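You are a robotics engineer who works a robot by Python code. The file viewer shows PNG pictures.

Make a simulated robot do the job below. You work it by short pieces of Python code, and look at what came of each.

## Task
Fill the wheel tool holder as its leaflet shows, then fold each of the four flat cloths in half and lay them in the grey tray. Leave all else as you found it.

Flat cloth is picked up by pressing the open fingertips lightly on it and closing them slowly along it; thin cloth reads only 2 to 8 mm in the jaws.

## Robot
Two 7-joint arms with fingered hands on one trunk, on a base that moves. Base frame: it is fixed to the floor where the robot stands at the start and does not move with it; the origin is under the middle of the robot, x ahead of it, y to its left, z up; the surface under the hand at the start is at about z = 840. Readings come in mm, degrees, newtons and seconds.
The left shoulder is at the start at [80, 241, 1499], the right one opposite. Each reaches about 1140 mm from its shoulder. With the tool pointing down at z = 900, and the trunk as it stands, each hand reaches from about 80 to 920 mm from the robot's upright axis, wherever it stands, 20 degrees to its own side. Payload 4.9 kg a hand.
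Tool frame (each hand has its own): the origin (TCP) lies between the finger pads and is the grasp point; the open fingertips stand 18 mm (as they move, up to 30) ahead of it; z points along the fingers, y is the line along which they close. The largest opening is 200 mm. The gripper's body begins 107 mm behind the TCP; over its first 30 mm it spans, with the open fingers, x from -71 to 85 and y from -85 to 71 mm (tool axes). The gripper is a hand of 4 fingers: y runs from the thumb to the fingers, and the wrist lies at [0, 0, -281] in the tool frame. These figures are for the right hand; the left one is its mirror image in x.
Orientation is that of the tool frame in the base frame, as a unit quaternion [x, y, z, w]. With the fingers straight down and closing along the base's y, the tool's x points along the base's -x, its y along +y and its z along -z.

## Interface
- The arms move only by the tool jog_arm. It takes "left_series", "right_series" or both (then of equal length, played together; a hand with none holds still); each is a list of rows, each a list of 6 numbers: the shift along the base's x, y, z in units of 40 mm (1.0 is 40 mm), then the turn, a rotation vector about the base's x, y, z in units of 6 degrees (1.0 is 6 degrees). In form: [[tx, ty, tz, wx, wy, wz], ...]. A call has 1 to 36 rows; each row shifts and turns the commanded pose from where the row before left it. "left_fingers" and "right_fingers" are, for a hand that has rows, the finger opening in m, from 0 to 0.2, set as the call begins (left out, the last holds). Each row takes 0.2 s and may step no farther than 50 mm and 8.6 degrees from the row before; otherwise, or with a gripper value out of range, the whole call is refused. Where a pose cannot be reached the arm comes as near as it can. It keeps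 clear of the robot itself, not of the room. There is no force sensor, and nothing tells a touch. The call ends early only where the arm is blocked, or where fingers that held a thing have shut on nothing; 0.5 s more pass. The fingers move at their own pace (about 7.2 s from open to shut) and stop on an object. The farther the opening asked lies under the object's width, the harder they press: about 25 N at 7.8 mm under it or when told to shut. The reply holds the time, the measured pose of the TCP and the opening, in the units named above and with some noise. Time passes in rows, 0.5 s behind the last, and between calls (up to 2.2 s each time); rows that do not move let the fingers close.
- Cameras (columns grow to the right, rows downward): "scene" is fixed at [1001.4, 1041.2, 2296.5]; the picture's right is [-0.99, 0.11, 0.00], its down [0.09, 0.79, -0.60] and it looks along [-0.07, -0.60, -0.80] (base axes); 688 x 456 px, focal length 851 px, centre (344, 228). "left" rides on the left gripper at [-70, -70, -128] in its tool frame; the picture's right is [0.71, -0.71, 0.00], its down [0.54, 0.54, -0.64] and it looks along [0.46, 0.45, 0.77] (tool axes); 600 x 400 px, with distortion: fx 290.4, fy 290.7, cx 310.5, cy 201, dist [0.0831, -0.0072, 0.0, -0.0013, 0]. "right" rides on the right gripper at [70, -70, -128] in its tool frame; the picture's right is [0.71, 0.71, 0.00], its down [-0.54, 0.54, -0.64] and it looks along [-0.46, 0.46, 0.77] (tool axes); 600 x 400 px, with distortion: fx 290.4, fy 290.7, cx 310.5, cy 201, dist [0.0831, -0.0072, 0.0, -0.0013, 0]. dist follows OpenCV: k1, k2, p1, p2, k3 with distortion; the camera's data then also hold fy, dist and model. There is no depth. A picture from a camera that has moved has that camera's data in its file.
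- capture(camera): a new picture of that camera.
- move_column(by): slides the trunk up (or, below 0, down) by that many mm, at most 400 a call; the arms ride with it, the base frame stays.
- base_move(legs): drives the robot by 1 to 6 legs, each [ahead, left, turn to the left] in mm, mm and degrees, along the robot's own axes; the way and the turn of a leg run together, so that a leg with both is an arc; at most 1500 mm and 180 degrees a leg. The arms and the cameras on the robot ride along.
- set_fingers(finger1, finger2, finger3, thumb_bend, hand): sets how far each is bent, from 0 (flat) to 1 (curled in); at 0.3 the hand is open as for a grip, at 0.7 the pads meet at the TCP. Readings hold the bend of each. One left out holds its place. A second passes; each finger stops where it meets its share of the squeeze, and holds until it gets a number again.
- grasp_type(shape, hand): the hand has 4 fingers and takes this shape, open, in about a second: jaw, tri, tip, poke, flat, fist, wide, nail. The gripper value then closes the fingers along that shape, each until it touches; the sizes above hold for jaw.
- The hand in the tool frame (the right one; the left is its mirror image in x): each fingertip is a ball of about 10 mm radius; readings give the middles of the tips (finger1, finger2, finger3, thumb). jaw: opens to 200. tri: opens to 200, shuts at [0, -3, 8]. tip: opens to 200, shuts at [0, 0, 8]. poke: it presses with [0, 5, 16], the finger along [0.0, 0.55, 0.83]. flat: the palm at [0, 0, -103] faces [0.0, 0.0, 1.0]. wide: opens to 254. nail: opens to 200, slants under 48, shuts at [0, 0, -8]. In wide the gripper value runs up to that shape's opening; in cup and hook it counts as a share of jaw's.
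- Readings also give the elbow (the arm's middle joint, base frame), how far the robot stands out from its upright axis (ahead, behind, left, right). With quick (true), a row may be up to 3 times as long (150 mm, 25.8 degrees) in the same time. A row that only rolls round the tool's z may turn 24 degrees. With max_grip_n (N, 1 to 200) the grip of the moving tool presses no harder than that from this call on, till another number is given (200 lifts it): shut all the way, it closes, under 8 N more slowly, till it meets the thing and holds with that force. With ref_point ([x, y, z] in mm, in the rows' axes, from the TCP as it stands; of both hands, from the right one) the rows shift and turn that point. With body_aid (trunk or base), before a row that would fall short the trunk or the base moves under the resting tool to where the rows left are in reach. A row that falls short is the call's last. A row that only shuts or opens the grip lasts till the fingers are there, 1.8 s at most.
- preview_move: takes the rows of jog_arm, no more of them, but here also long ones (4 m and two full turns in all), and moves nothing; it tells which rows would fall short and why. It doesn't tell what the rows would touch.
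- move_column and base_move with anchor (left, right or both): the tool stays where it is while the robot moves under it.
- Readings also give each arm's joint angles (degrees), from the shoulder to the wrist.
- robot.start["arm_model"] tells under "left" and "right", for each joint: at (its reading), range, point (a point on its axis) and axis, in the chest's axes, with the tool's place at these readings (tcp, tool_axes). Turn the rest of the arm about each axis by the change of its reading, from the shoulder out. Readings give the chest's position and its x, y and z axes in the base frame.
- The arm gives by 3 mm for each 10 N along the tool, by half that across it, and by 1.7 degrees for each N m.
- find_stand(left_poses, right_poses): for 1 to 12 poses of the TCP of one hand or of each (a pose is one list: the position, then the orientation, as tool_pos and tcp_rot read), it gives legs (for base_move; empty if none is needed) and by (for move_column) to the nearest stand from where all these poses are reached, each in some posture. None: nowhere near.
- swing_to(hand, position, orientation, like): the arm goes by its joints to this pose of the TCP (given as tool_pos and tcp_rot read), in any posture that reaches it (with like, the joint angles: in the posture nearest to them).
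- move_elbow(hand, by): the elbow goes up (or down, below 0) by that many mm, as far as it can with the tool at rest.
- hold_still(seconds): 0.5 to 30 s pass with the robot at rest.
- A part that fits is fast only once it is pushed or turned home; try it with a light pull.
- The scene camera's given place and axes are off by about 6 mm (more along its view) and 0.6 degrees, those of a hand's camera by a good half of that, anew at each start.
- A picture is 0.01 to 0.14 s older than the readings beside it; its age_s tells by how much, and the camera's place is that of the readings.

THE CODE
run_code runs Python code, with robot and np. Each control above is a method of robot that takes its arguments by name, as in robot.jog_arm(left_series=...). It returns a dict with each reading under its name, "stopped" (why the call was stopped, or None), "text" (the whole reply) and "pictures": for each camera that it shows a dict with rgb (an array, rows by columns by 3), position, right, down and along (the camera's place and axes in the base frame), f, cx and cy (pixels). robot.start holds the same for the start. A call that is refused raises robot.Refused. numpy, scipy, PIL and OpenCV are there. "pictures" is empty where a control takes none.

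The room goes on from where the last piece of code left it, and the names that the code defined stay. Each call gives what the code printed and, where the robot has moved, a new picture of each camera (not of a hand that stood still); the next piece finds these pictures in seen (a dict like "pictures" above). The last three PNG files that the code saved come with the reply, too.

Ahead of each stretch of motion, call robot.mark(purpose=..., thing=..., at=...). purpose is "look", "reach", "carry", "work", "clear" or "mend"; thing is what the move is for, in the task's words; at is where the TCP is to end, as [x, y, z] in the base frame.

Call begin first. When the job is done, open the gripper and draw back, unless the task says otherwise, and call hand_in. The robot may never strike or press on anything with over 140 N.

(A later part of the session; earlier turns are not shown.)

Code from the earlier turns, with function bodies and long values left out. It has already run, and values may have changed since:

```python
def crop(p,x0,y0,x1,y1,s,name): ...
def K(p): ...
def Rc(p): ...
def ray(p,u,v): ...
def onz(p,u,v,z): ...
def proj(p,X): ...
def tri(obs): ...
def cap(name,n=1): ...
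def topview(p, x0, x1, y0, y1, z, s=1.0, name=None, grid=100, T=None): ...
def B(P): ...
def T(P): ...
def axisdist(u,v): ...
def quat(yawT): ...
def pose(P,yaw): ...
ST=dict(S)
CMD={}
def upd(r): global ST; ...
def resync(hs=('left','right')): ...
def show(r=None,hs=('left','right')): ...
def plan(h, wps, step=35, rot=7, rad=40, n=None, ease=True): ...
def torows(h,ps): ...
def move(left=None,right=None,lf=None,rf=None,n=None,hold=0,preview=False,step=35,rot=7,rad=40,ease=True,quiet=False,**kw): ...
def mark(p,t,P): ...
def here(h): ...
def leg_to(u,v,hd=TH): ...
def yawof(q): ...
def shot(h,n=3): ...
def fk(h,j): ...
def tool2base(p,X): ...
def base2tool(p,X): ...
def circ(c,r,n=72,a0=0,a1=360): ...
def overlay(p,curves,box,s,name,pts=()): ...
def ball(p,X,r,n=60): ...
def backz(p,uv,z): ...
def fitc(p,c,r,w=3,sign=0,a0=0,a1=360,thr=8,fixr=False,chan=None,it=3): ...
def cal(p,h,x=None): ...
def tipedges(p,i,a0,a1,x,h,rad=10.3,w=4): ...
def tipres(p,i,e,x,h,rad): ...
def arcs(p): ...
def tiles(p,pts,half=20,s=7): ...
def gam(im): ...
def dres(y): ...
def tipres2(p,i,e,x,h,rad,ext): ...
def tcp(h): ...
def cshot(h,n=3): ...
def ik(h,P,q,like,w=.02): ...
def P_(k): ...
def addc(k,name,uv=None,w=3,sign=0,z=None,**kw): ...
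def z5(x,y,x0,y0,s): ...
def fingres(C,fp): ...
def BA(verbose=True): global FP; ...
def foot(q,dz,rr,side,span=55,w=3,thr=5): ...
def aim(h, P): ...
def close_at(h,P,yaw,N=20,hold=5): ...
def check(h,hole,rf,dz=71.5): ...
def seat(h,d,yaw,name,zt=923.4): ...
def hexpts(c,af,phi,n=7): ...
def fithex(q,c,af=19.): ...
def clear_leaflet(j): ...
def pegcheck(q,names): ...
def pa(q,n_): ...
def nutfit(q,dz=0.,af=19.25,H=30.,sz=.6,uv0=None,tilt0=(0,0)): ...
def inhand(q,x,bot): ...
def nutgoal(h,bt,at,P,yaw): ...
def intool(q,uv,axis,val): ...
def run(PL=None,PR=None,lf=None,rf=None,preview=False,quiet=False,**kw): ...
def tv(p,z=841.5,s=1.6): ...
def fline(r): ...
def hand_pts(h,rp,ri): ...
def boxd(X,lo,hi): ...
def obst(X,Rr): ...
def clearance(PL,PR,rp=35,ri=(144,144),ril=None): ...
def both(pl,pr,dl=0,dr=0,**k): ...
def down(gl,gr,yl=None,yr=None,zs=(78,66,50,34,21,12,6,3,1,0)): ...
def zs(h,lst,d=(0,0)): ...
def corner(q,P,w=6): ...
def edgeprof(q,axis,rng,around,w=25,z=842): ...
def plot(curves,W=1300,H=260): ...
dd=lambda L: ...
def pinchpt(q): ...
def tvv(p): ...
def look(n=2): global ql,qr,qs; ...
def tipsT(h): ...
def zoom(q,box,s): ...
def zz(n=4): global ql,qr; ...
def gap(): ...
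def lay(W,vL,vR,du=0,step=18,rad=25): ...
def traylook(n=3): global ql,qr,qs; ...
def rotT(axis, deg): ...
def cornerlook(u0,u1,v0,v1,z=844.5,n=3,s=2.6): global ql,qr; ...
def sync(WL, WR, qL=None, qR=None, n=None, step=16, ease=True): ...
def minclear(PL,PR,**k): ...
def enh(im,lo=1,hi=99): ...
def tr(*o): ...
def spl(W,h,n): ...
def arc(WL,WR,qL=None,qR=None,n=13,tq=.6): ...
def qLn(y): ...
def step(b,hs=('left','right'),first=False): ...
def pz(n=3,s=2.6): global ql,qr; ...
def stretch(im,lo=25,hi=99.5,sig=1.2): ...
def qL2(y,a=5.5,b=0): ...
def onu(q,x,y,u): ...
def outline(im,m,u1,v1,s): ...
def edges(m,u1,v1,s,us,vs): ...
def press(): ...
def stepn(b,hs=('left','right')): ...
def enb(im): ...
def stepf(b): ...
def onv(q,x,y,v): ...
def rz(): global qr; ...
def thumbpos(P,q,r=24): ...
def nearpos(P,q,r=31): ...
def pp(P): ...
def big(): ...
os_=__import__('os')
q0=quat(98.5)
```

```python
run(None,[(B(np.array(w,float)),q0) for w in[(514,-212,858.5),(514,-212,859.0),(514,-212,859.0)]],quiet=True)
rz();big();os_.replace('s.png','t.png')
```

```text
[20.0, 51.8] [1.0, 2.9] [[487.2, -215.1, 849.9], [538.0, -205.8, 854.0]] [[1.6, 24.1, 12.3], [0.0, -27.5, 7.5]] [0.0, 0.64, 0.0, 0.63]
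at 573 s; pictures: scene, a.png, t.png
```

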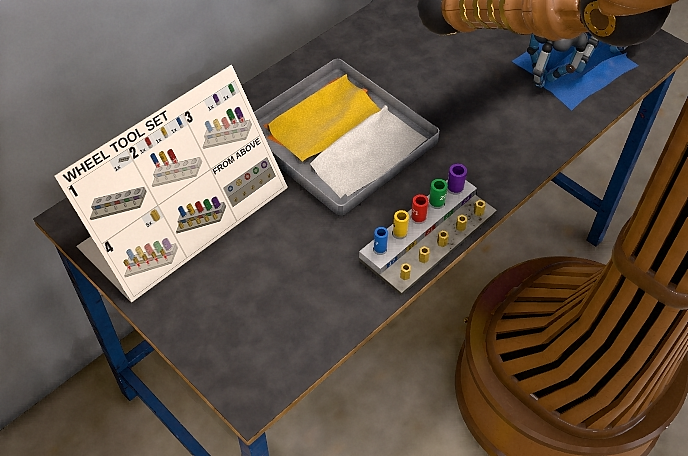

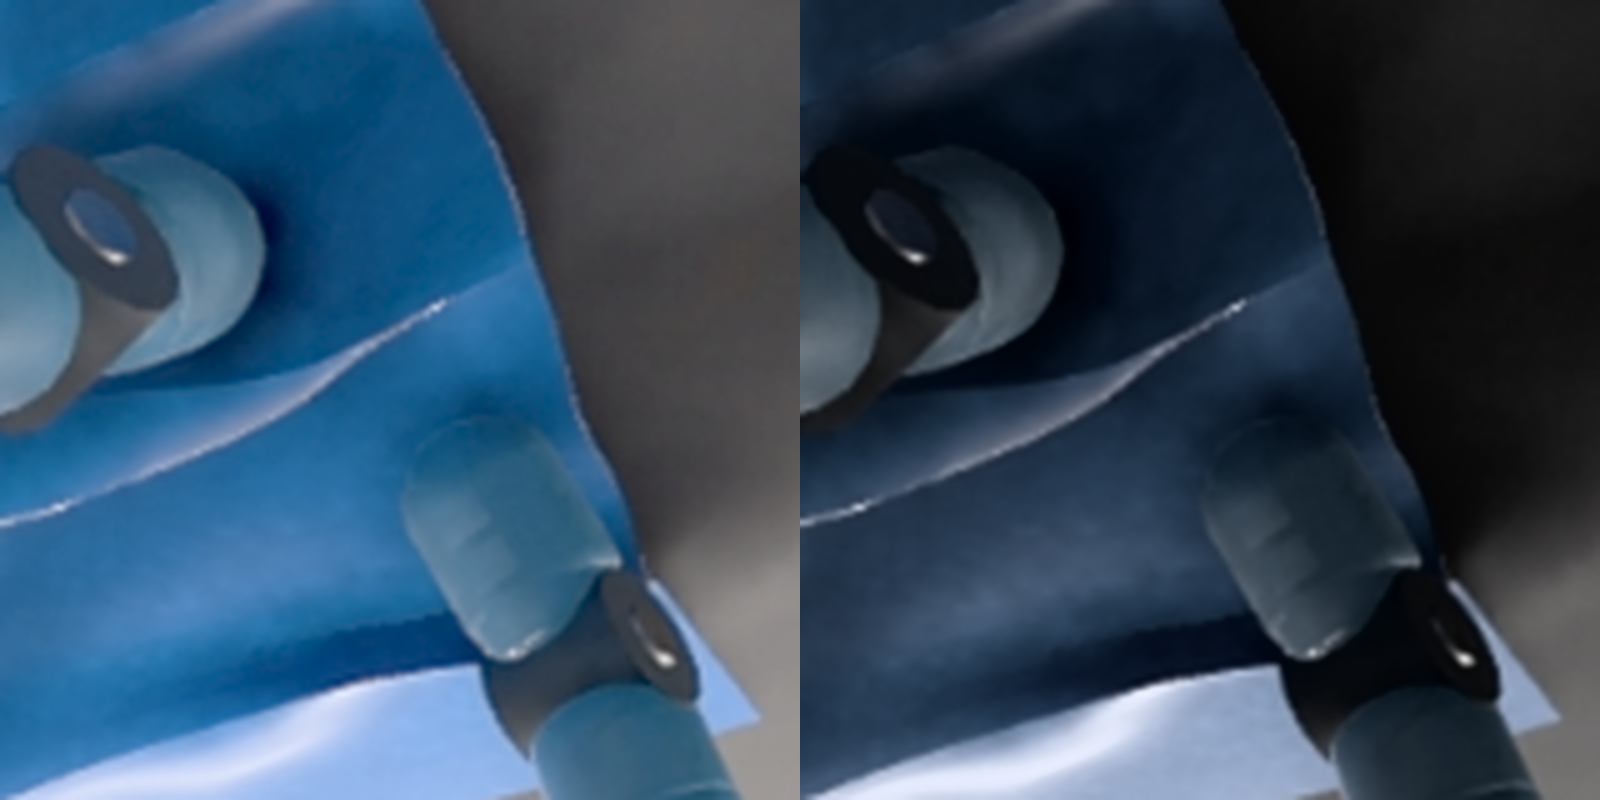

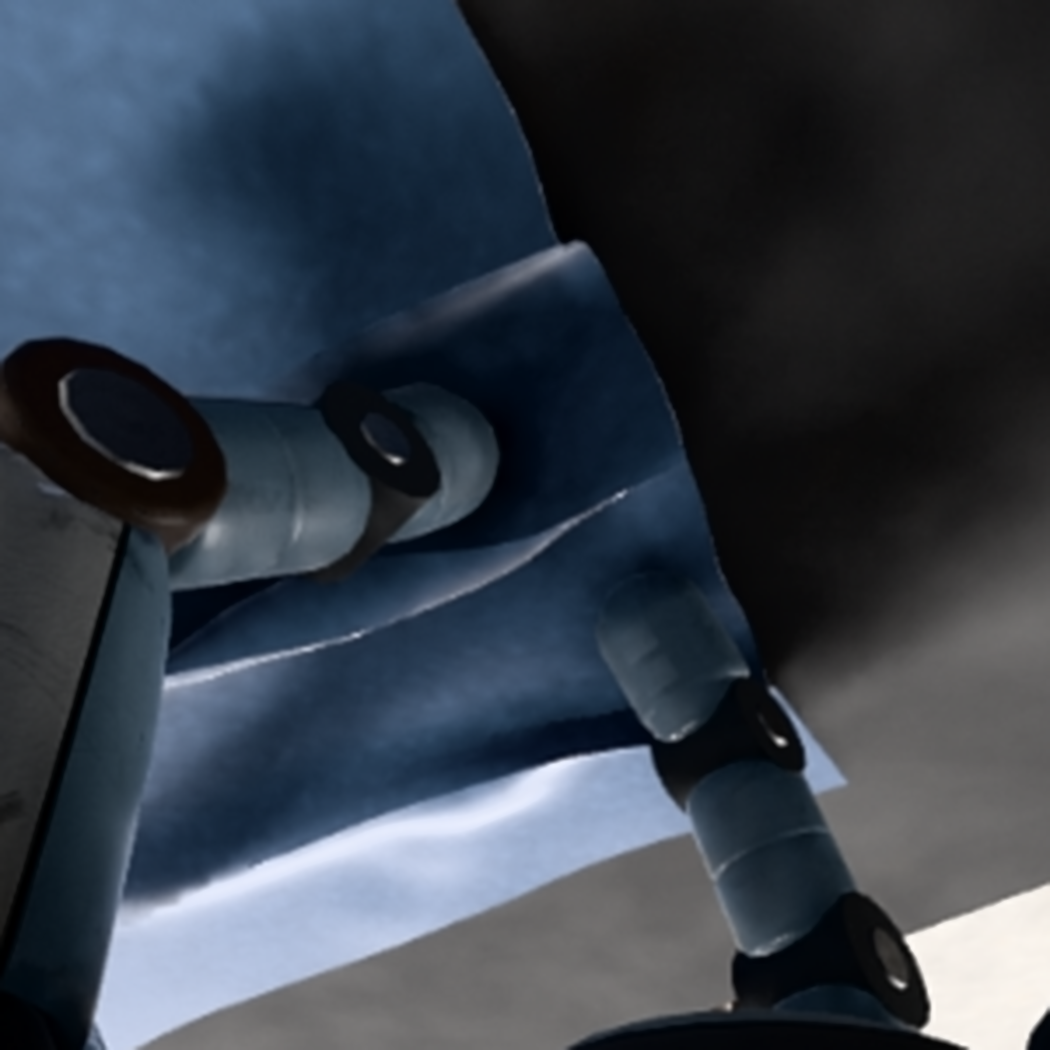

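```python
run(None,[(B(np.array(w,float)),q0) for w in[(514,-212,859.6),(514,-212,860.2),(514,-212,860.2)]],quiet=True)
rz();big();os_.replace('s.png','t.png')
```

```text
[20.0, 45.4] [1.1, 0.4] [[495.4, -212.7, 851.2], [540.3, -206.0, 853.0]] [[0.1, 17.9, 9.5], [0.0, -27.5, 7.5]] [0.0, 0.67, 0.0, 0.63]
at 574 s; pictures: scene, a.png, t.png
```

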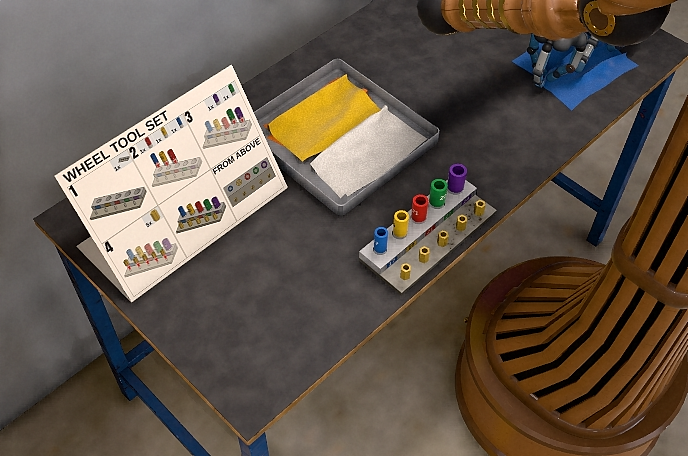

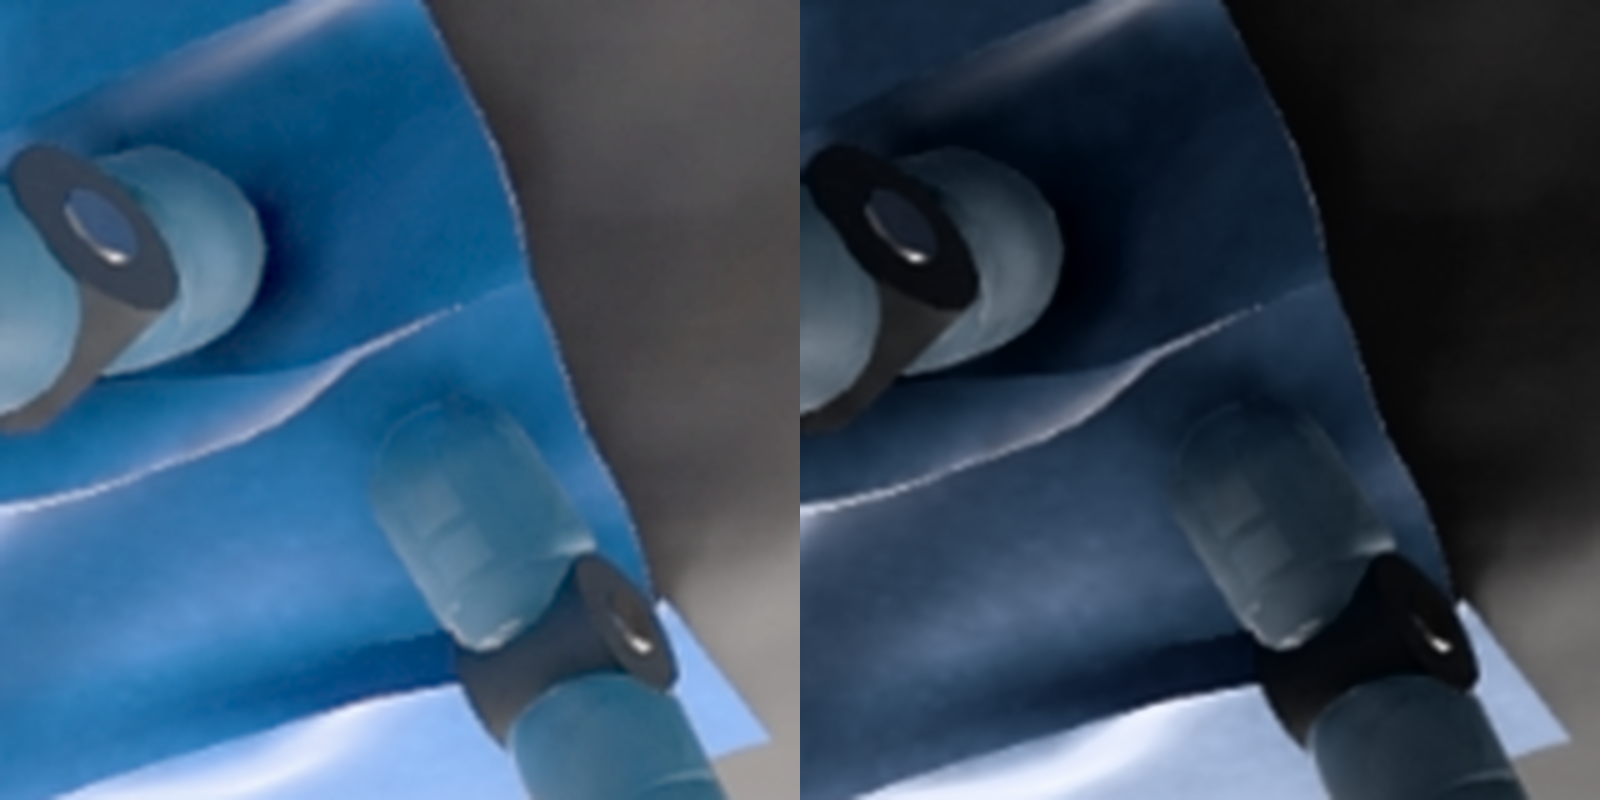

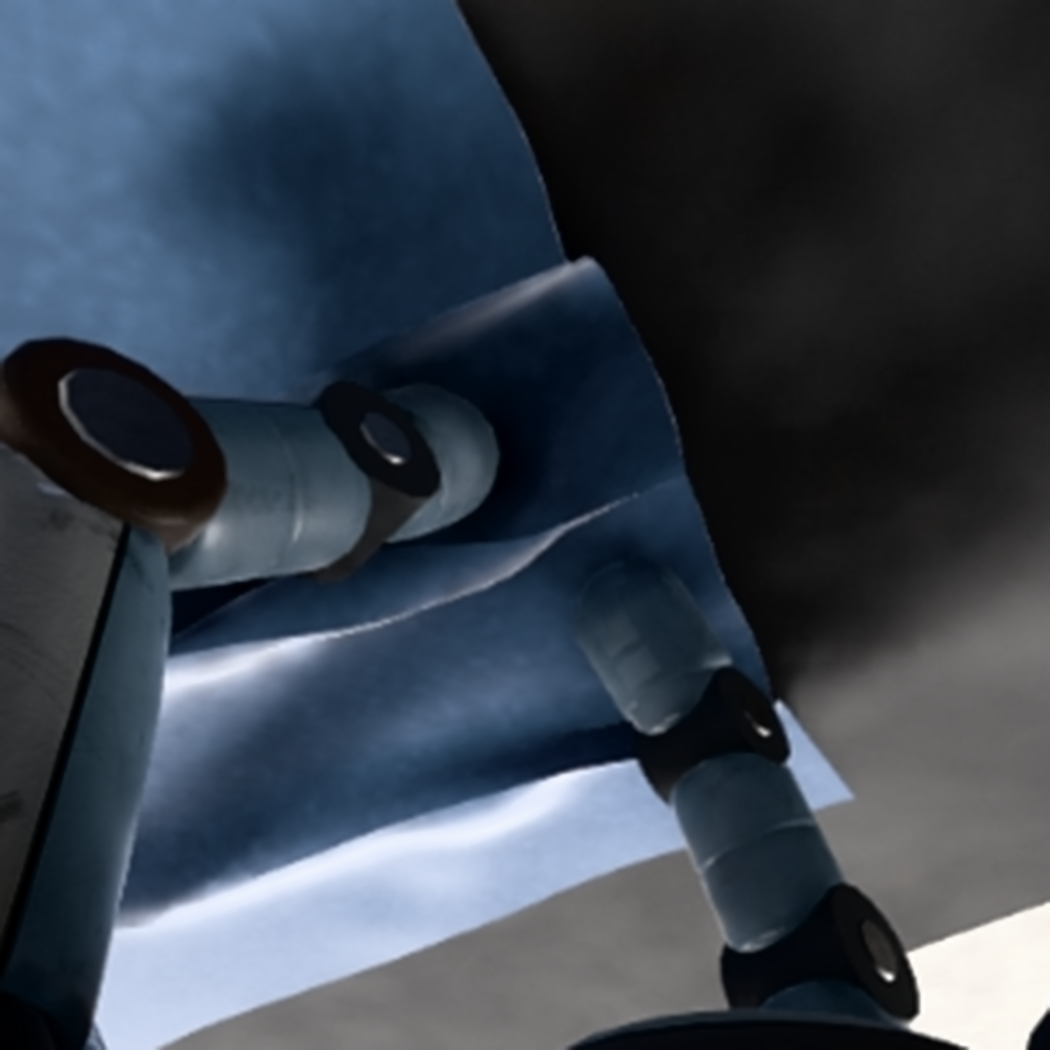

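```python
run(None,[(B(np.array([514,-212,859.2])),q0)],quiet=True);print(press(),tipsT('right')[[1,3]].tolist(),ST['right_fingertips'][1])
stepn(.70,('right',));rz();big();os_.replace('s.png','t.png')
```

```text
[1.1, 0.6] [[496.1, -212.6, 852.3], [540.5, -206.2, 852.3]] [-0.2, 17.4, 7.5]
0.7 [20.0, 38.0] [1.0, 0.5] [[530.9, -8.9, 858.4], [550.6, -5.5, 859.9]] [[502.8, -211.7, 851.8], [540.4, -206.4, 852.2]]
[20.0, 38.0] [1.0, 0.5] [[502.8, -211.7, 851.8], [540.4, -206.4, 852.2]] [[-0.2, 10.5, 7.9], [0.0, -27.5, 7.5]] [0.0, 0.7, 0.0, 0.63]
at 575 s; pictures: scene, a.png, t.png
```

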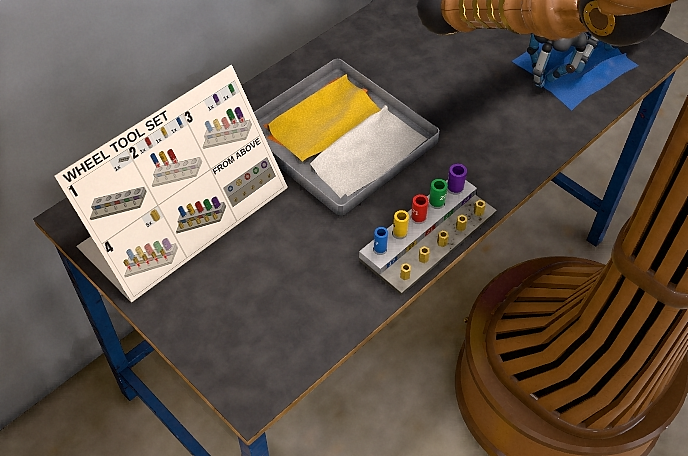

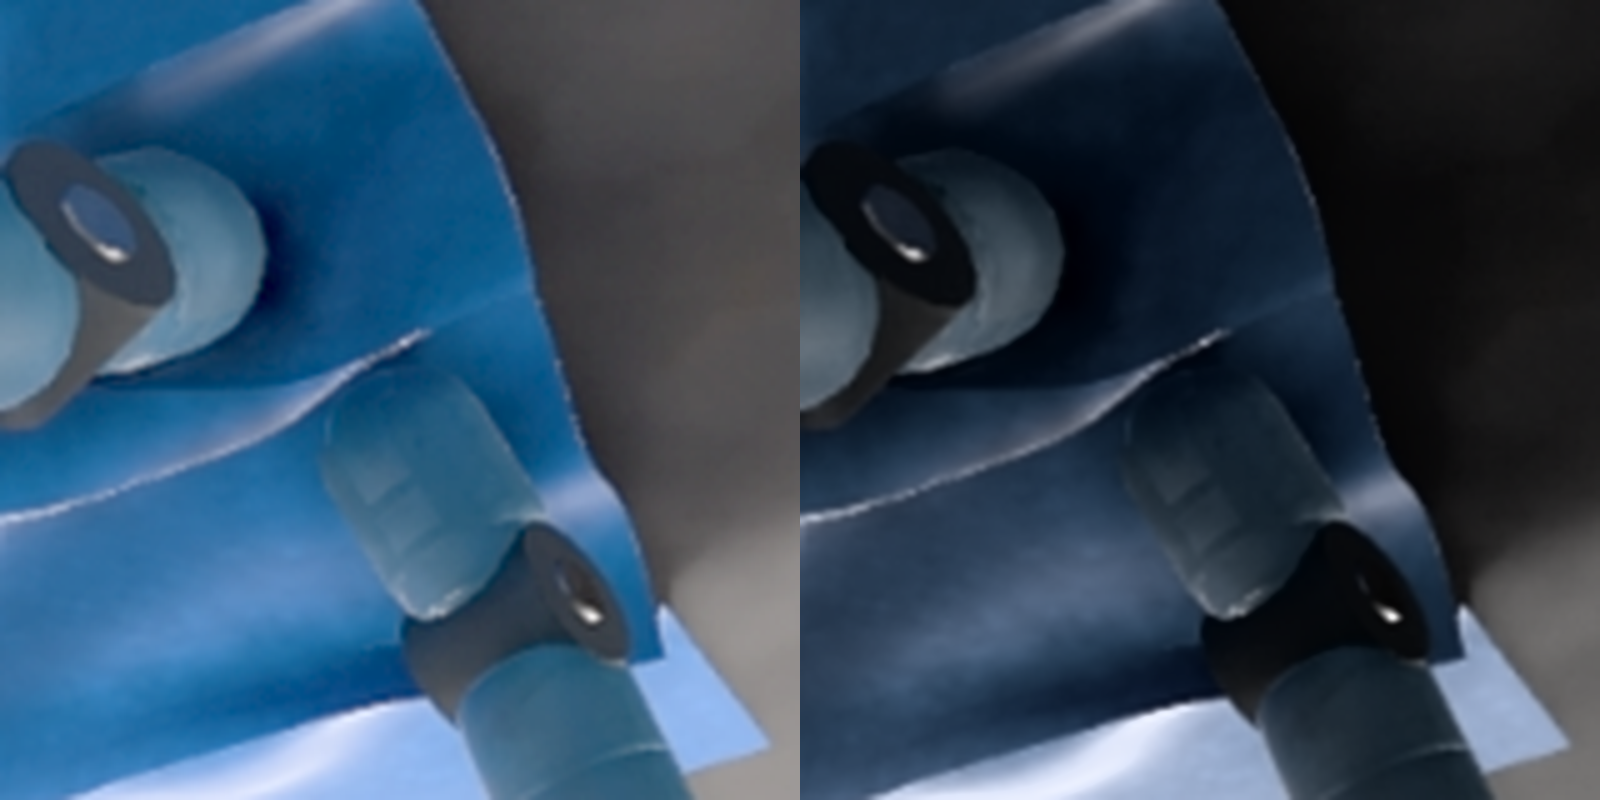

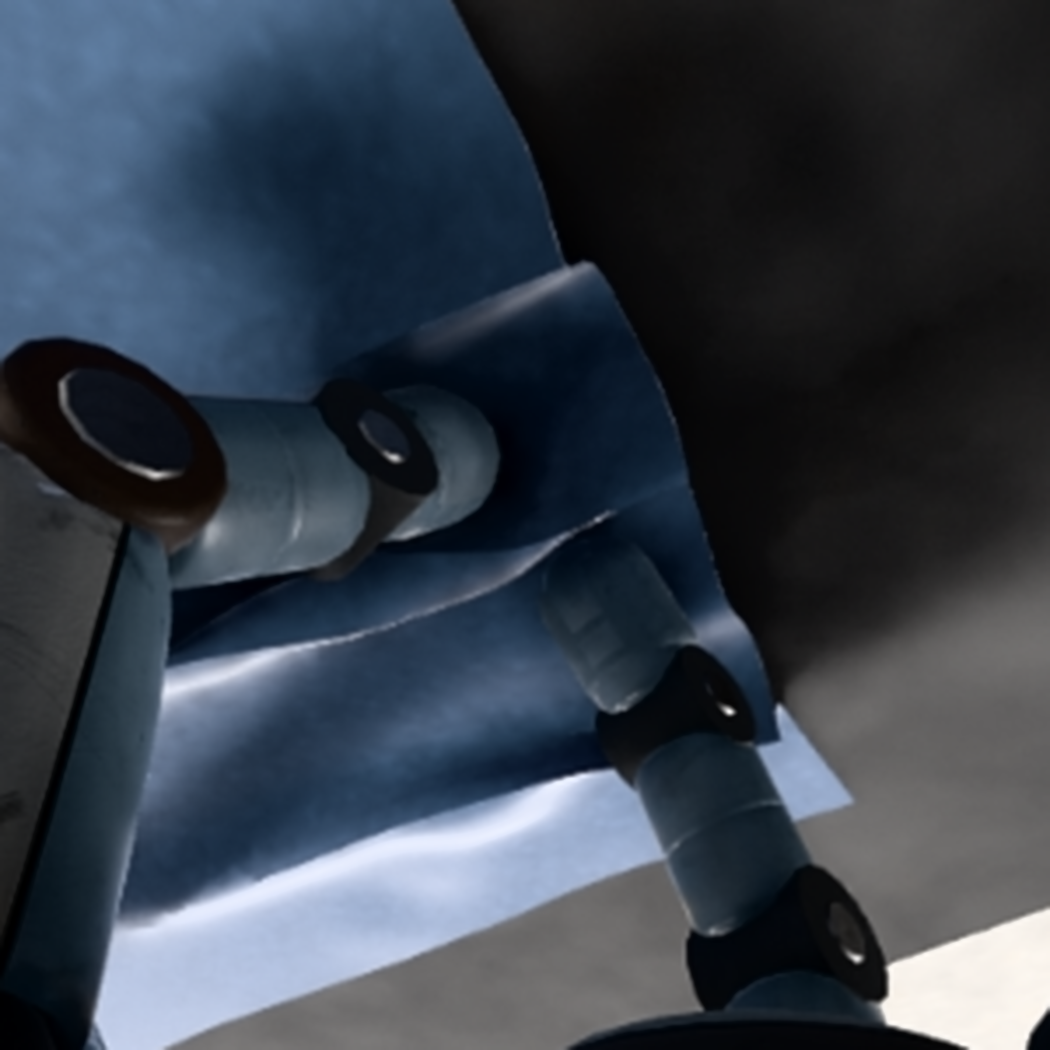

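```python
run(None,[(B(np.array([514,-212,z])),q0) for z in(862,867)],quiet=True)
upd(robot.set_fingers(finger2=.625,hand='right'))
qn=rotT([0,1,0],-1.)*q0
run(None,[(B(np.array([514,-212,z])),qn) for z in(867,867,866,862.5,860,859.0)],quiet=True)
rz();big();os_.replace('s.png','t.png')
```

```text
[20.0, 56.9] [1.0, 0.9] [[484.4, -213.9, 851.5], [540.7, -205.6, 852.8]] [[0.0, 29.4, 7.9], [0.0, -27.5, 7.5]] [0.0, 0.62, 0.0, 0.63]
at 579 s; pictures: scene, a.png, t.png
```

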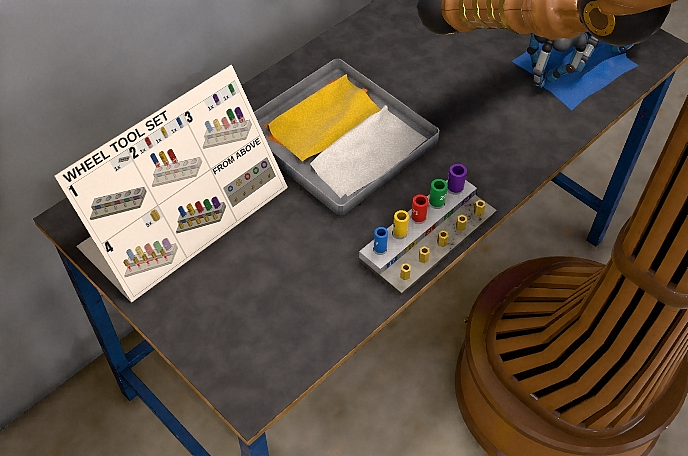

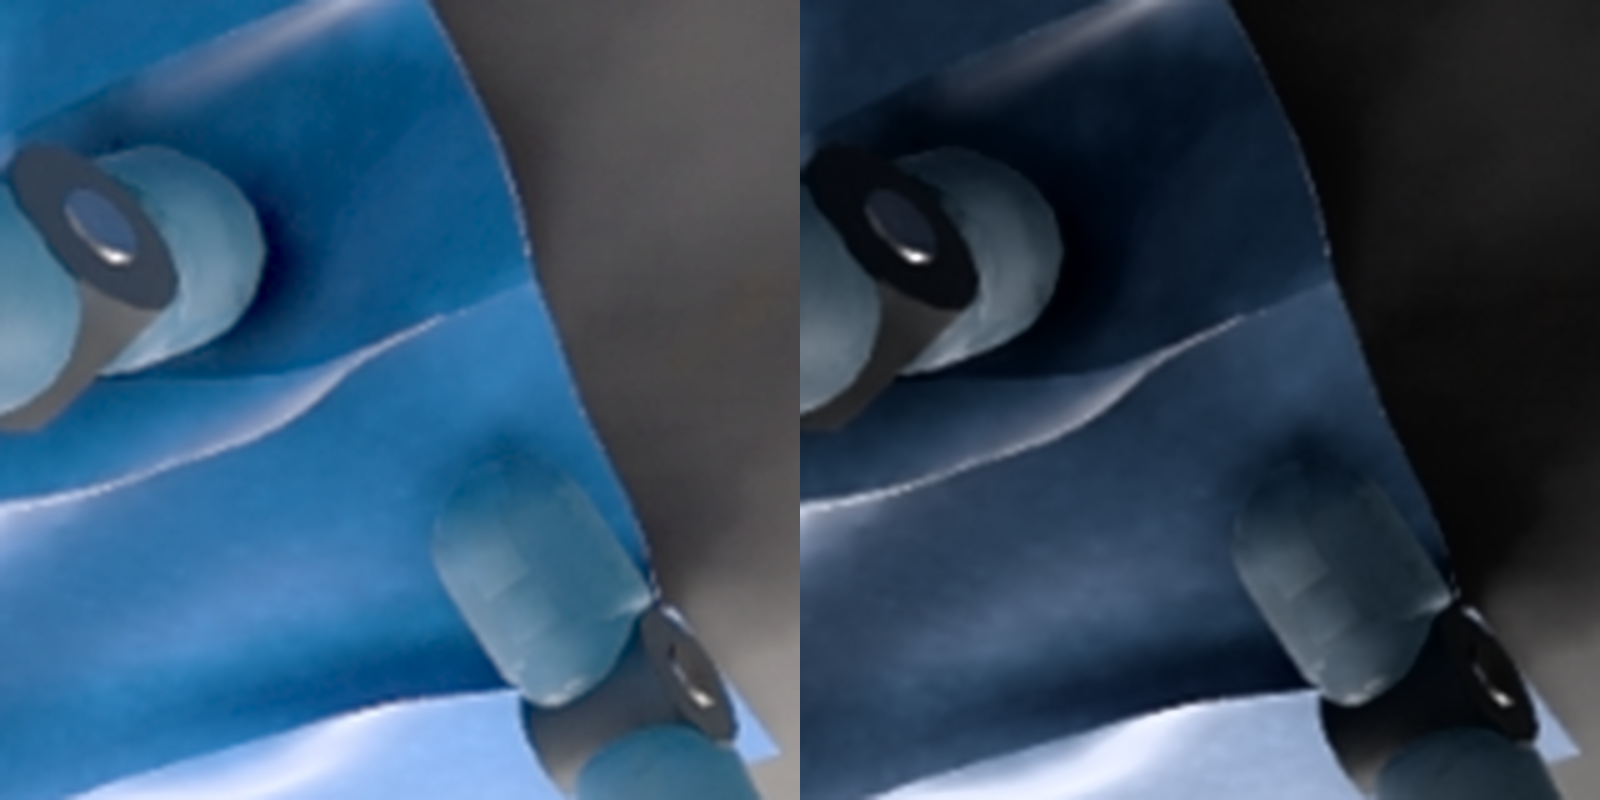

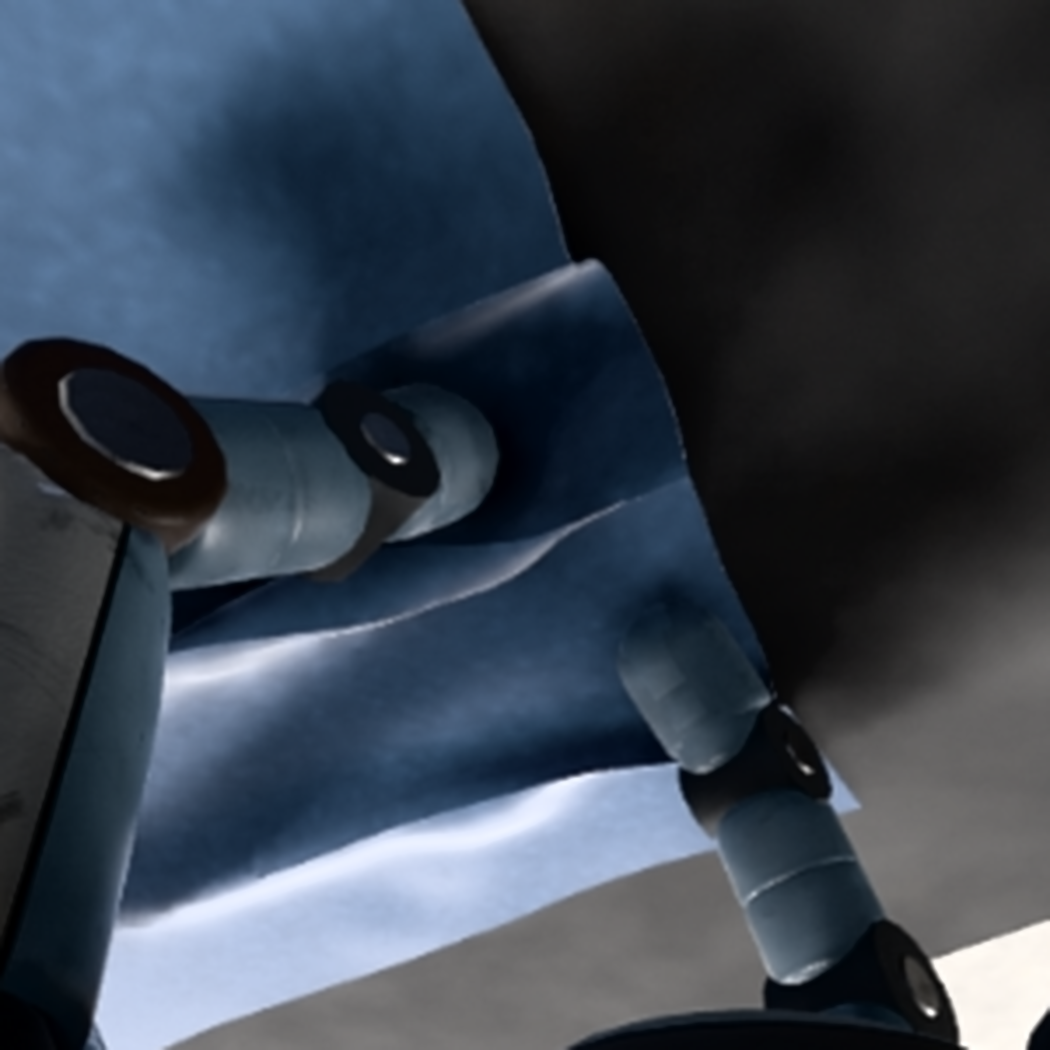

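```python
stepn(.66,('right',));rz();big();os_.replace('s.png','t.png')
```

```text
0.66 [20.0, 50.4] [0.8, 2.2] [[530.8, -9.0, 858.2], [550.4, -5.5, 859.7]] [[489.4, -213.2, 852.0], [539.3, -205.9, 853.9]]
[20.0, 50.4] [0.8, 2.2] [[489.4, -213.2, 852.0], [539.3, -205.9, 853.9]] [[-0.1, 22.9, 9.0], [0.0, -27.5, 7.5]] [0.0, 0.64, 0.0, 0.63]
at 580 s; pictures: scene, a.png, t.png
```

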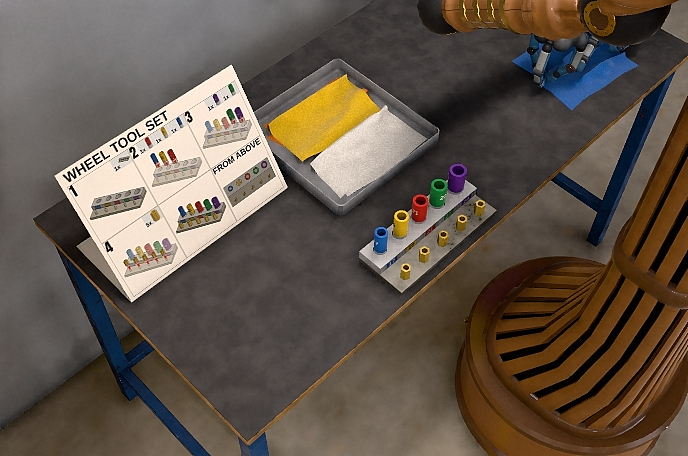

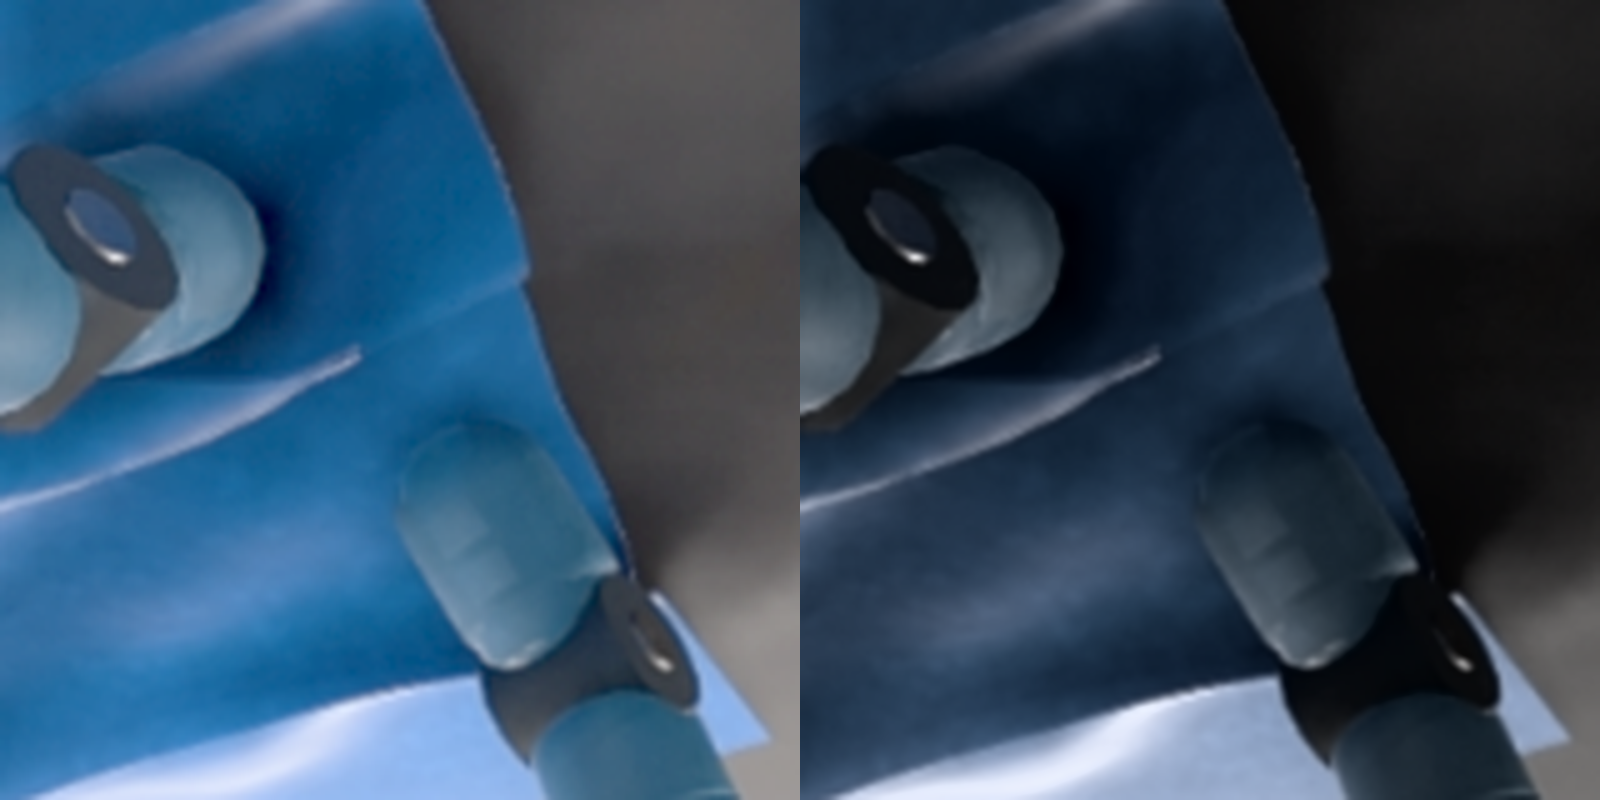

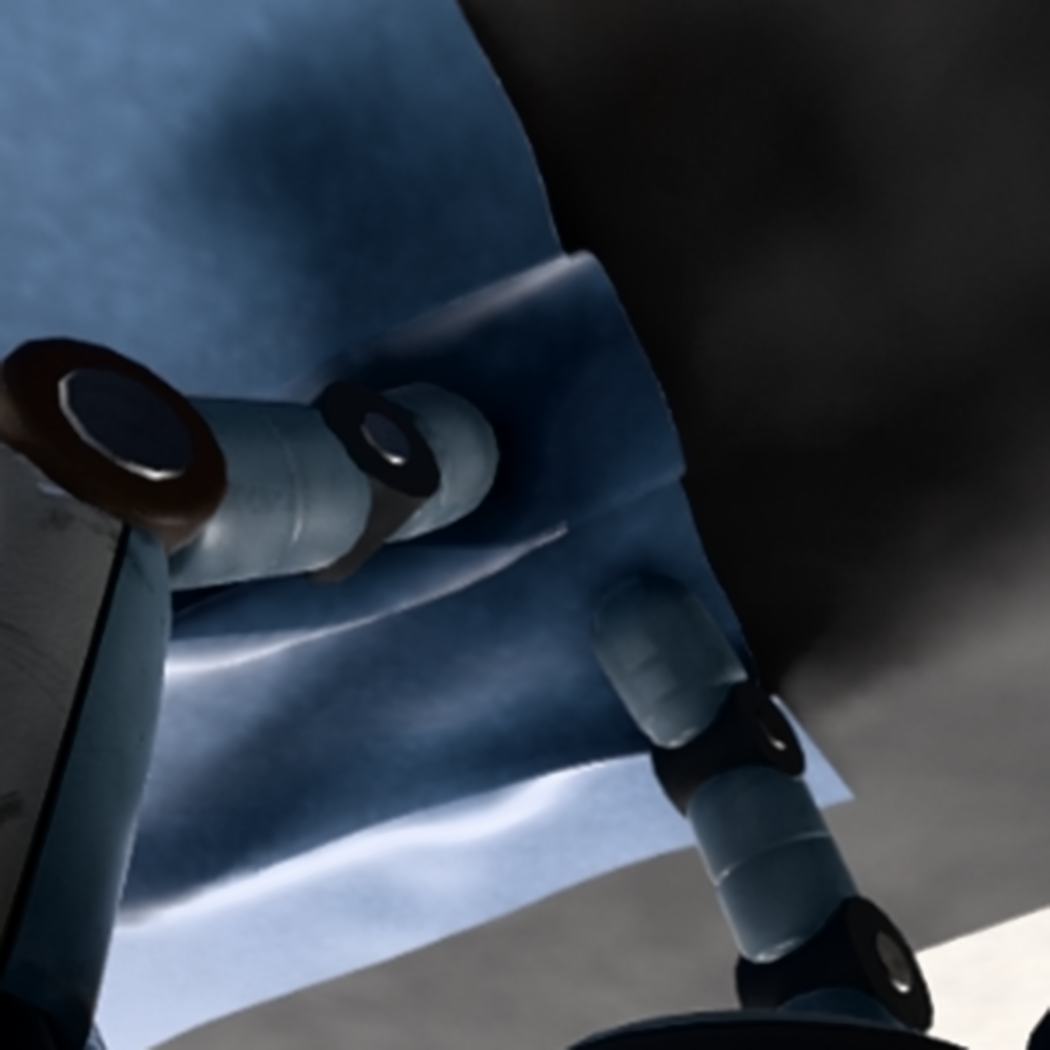

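```python
mark('mend','blue cloth',[514,-212,858.6])
run(None,[(B(np.array([514,-212,858.8])),rotT([0,1,0],.2)*q0),(B(np.array([514,-212,858.6])),rotT([0,1,0],1.2)*q0)],quiet=True)
print(press(),tipsT('right')[[1,3]].tolist(),ST['right_fingertips'][1])
upd(robot.set_fingers(finger2=.648,thumb_bend=.525,hand='right'))
rz();cornerlook(360,700,-290,70,z=841.5,n=3,s=2);big()
```

```text
[0.9, 1.5] [[490.2, -212.7, 851.7], [539.4, -206.3, 852.0]] [-0.7, 22.1, 8.9]
[20.0, 85.2] [1.0, 0.8] [[487.6, -214.4, 851.8], [571.7, -201.2, 850.6]] [[0.7, 25.5, 8.0], [-0.2, -59.7, 7.9]] [0.0, 0.64, 0.0, 0.5]
at 582 s; pictures: scene, right, a.png, t.png, s.png
```

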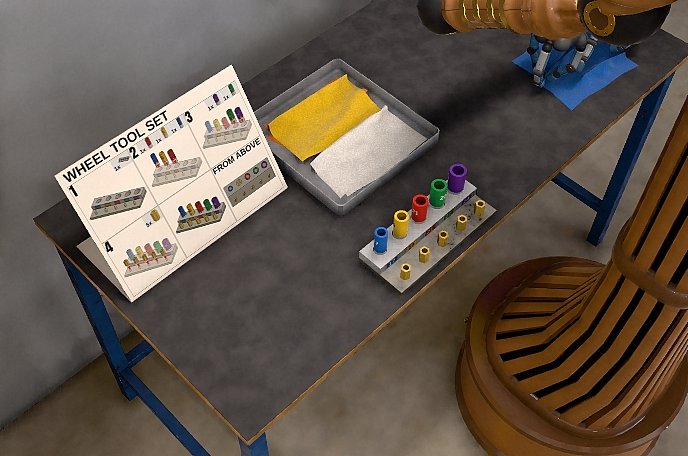

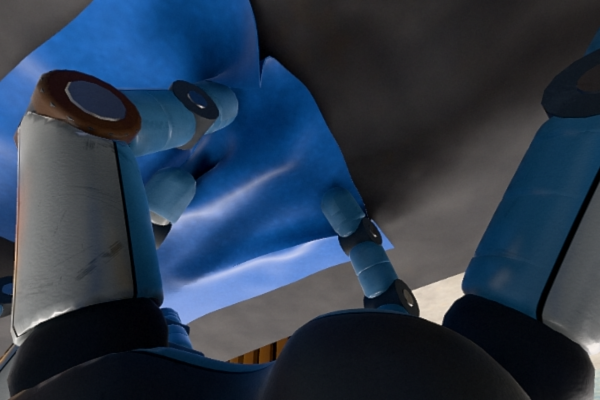

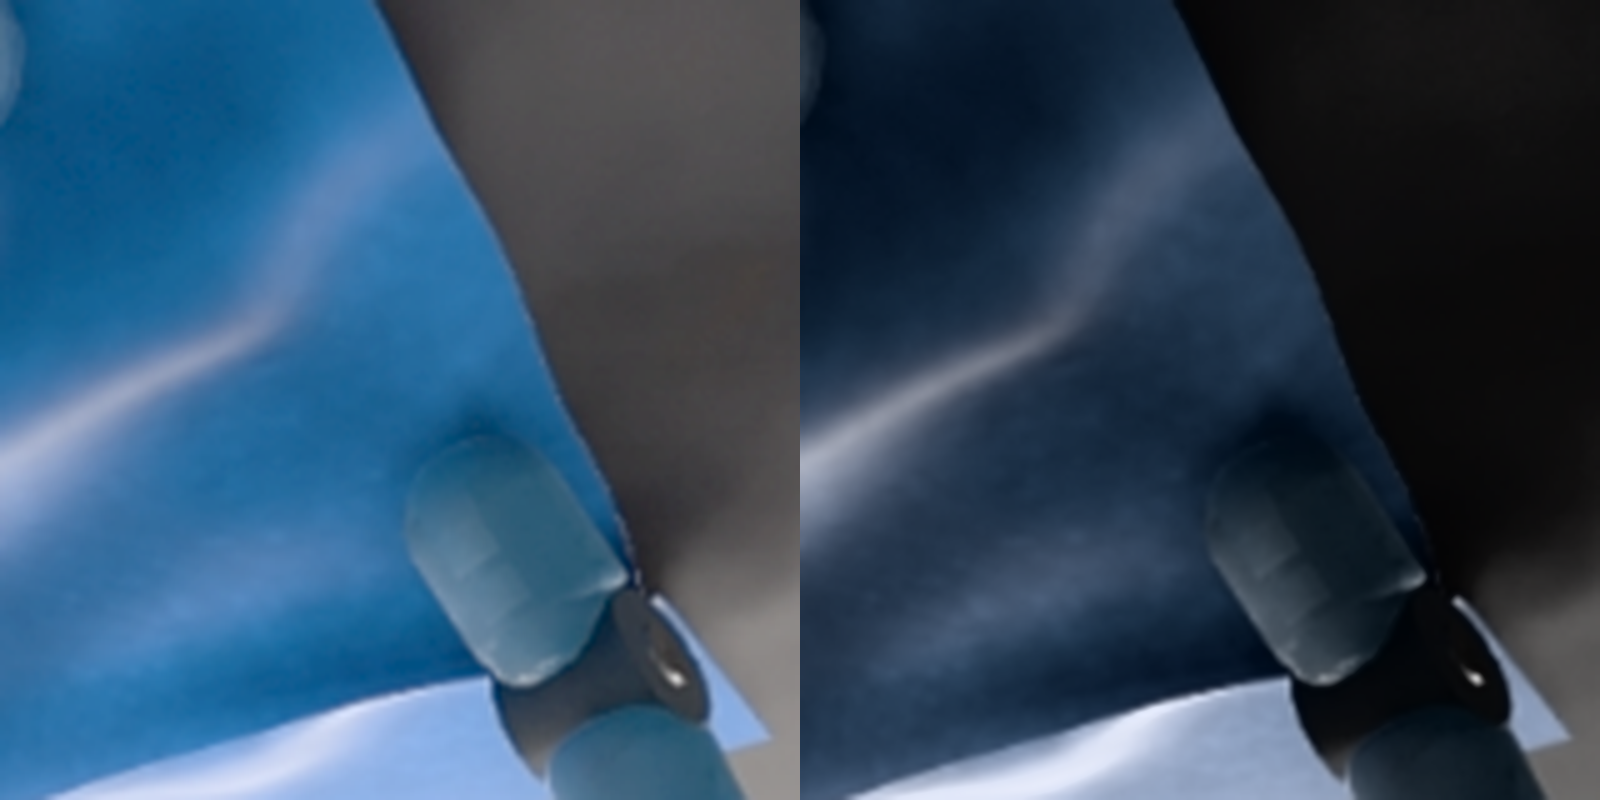

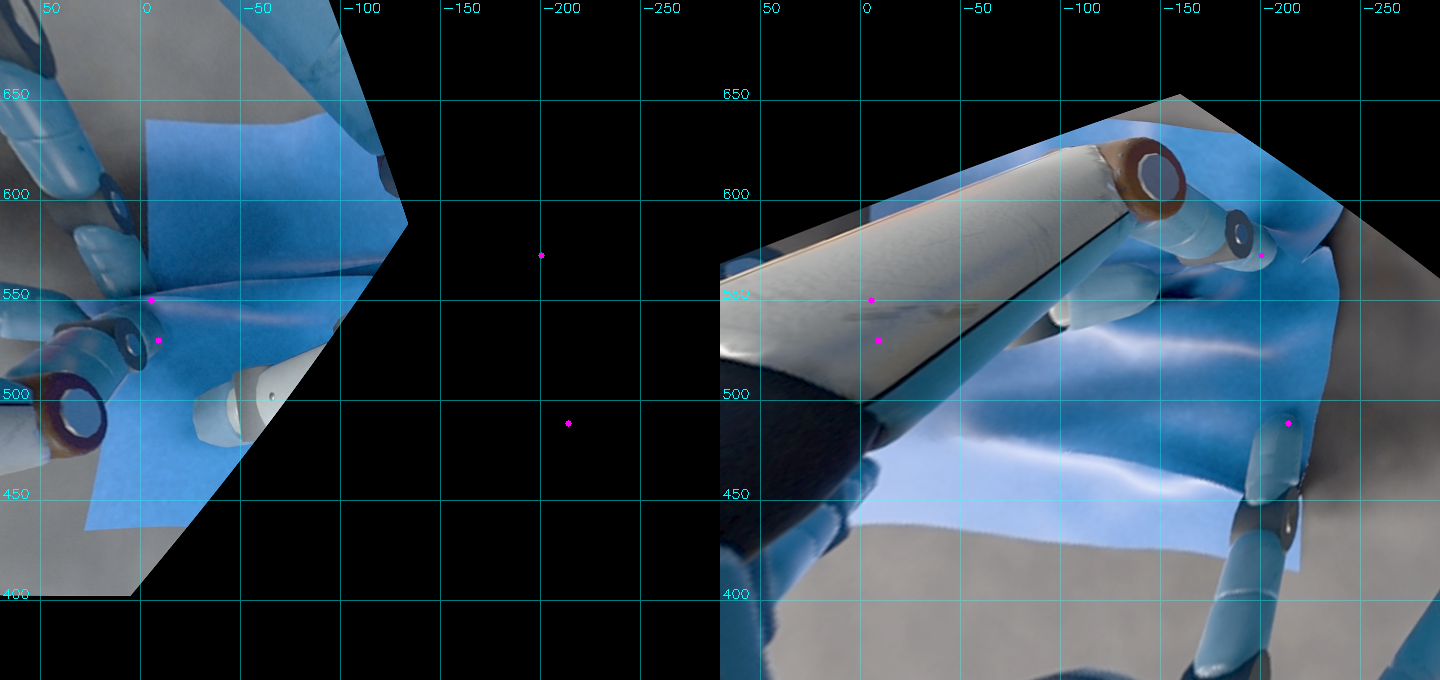

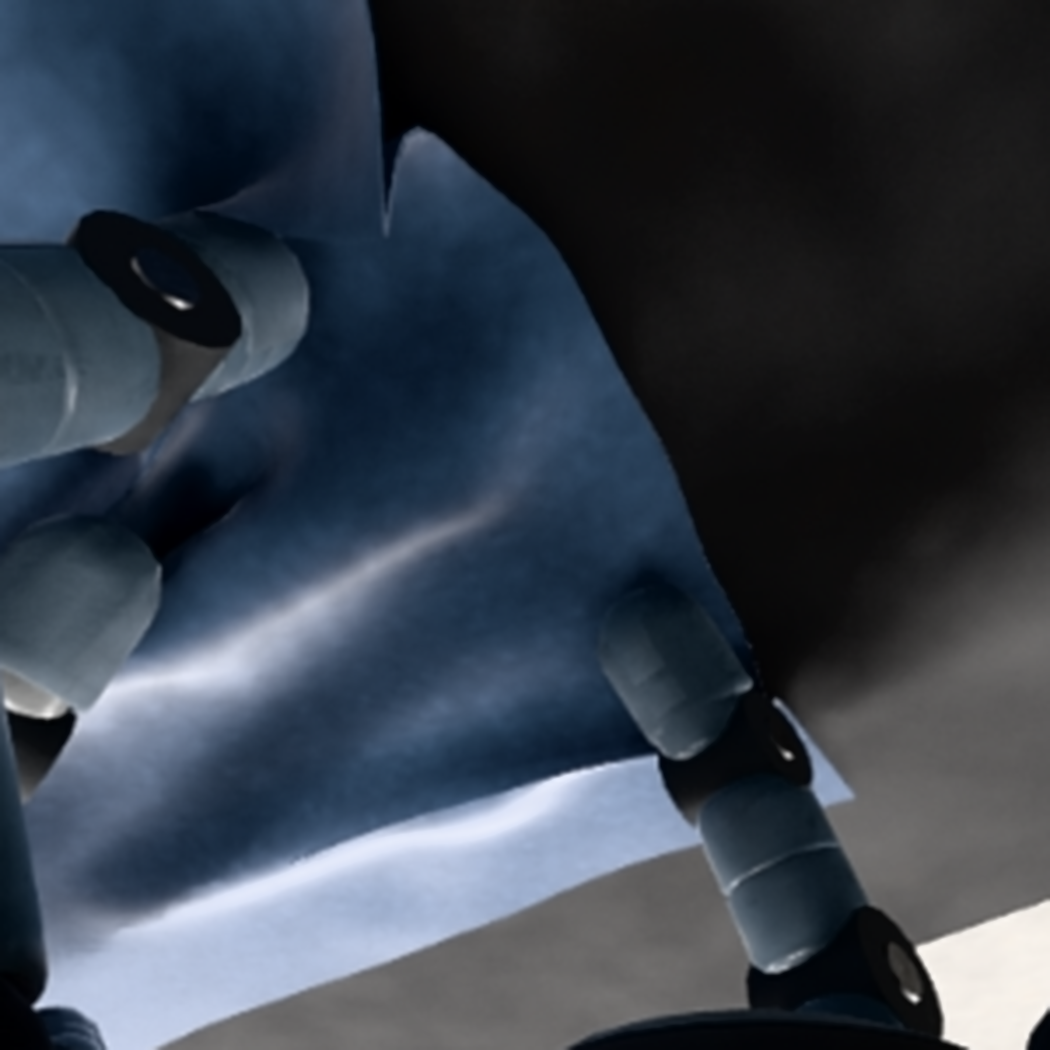

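```python
mark('reach','blue cloth',[514,-212,858.6])
pc,qc=CMD['right'];piv=pc+qc.apply([0,25,8.0])
def about(b,dz=0):
    q=rotT([0,1,0],b)*q0;return (piv-q.apply([0,25,8.0])+[0,0,dz],q)
run(None,[about(-1.5,.2),about(-5.5,.3),about(-8.5,.3)],quiet=True);print(press(),tipsT('right')[[1,3]].tolist())
upd(robot.set_fingers(thumb_bend=.592,hand='right'))
rz();big();os_.replace('s.png','t.png')
```

```text
[0.8, 0.3] [[487.7, -214.3, 851.8], [564.0, -202.3, 862.3]]
[20.0, 62.2] [0.6, 0.3] [[487.8, -214.5, 851.9], [548.7, -204.9, 860.7]] [[0.7, 25.5, 8.0], [0.1, -36.7, 7.8]] [0.0, 0.64, 0.0, 0.59]
at 584 s; pictures: scene, right, a.png, t.png
```

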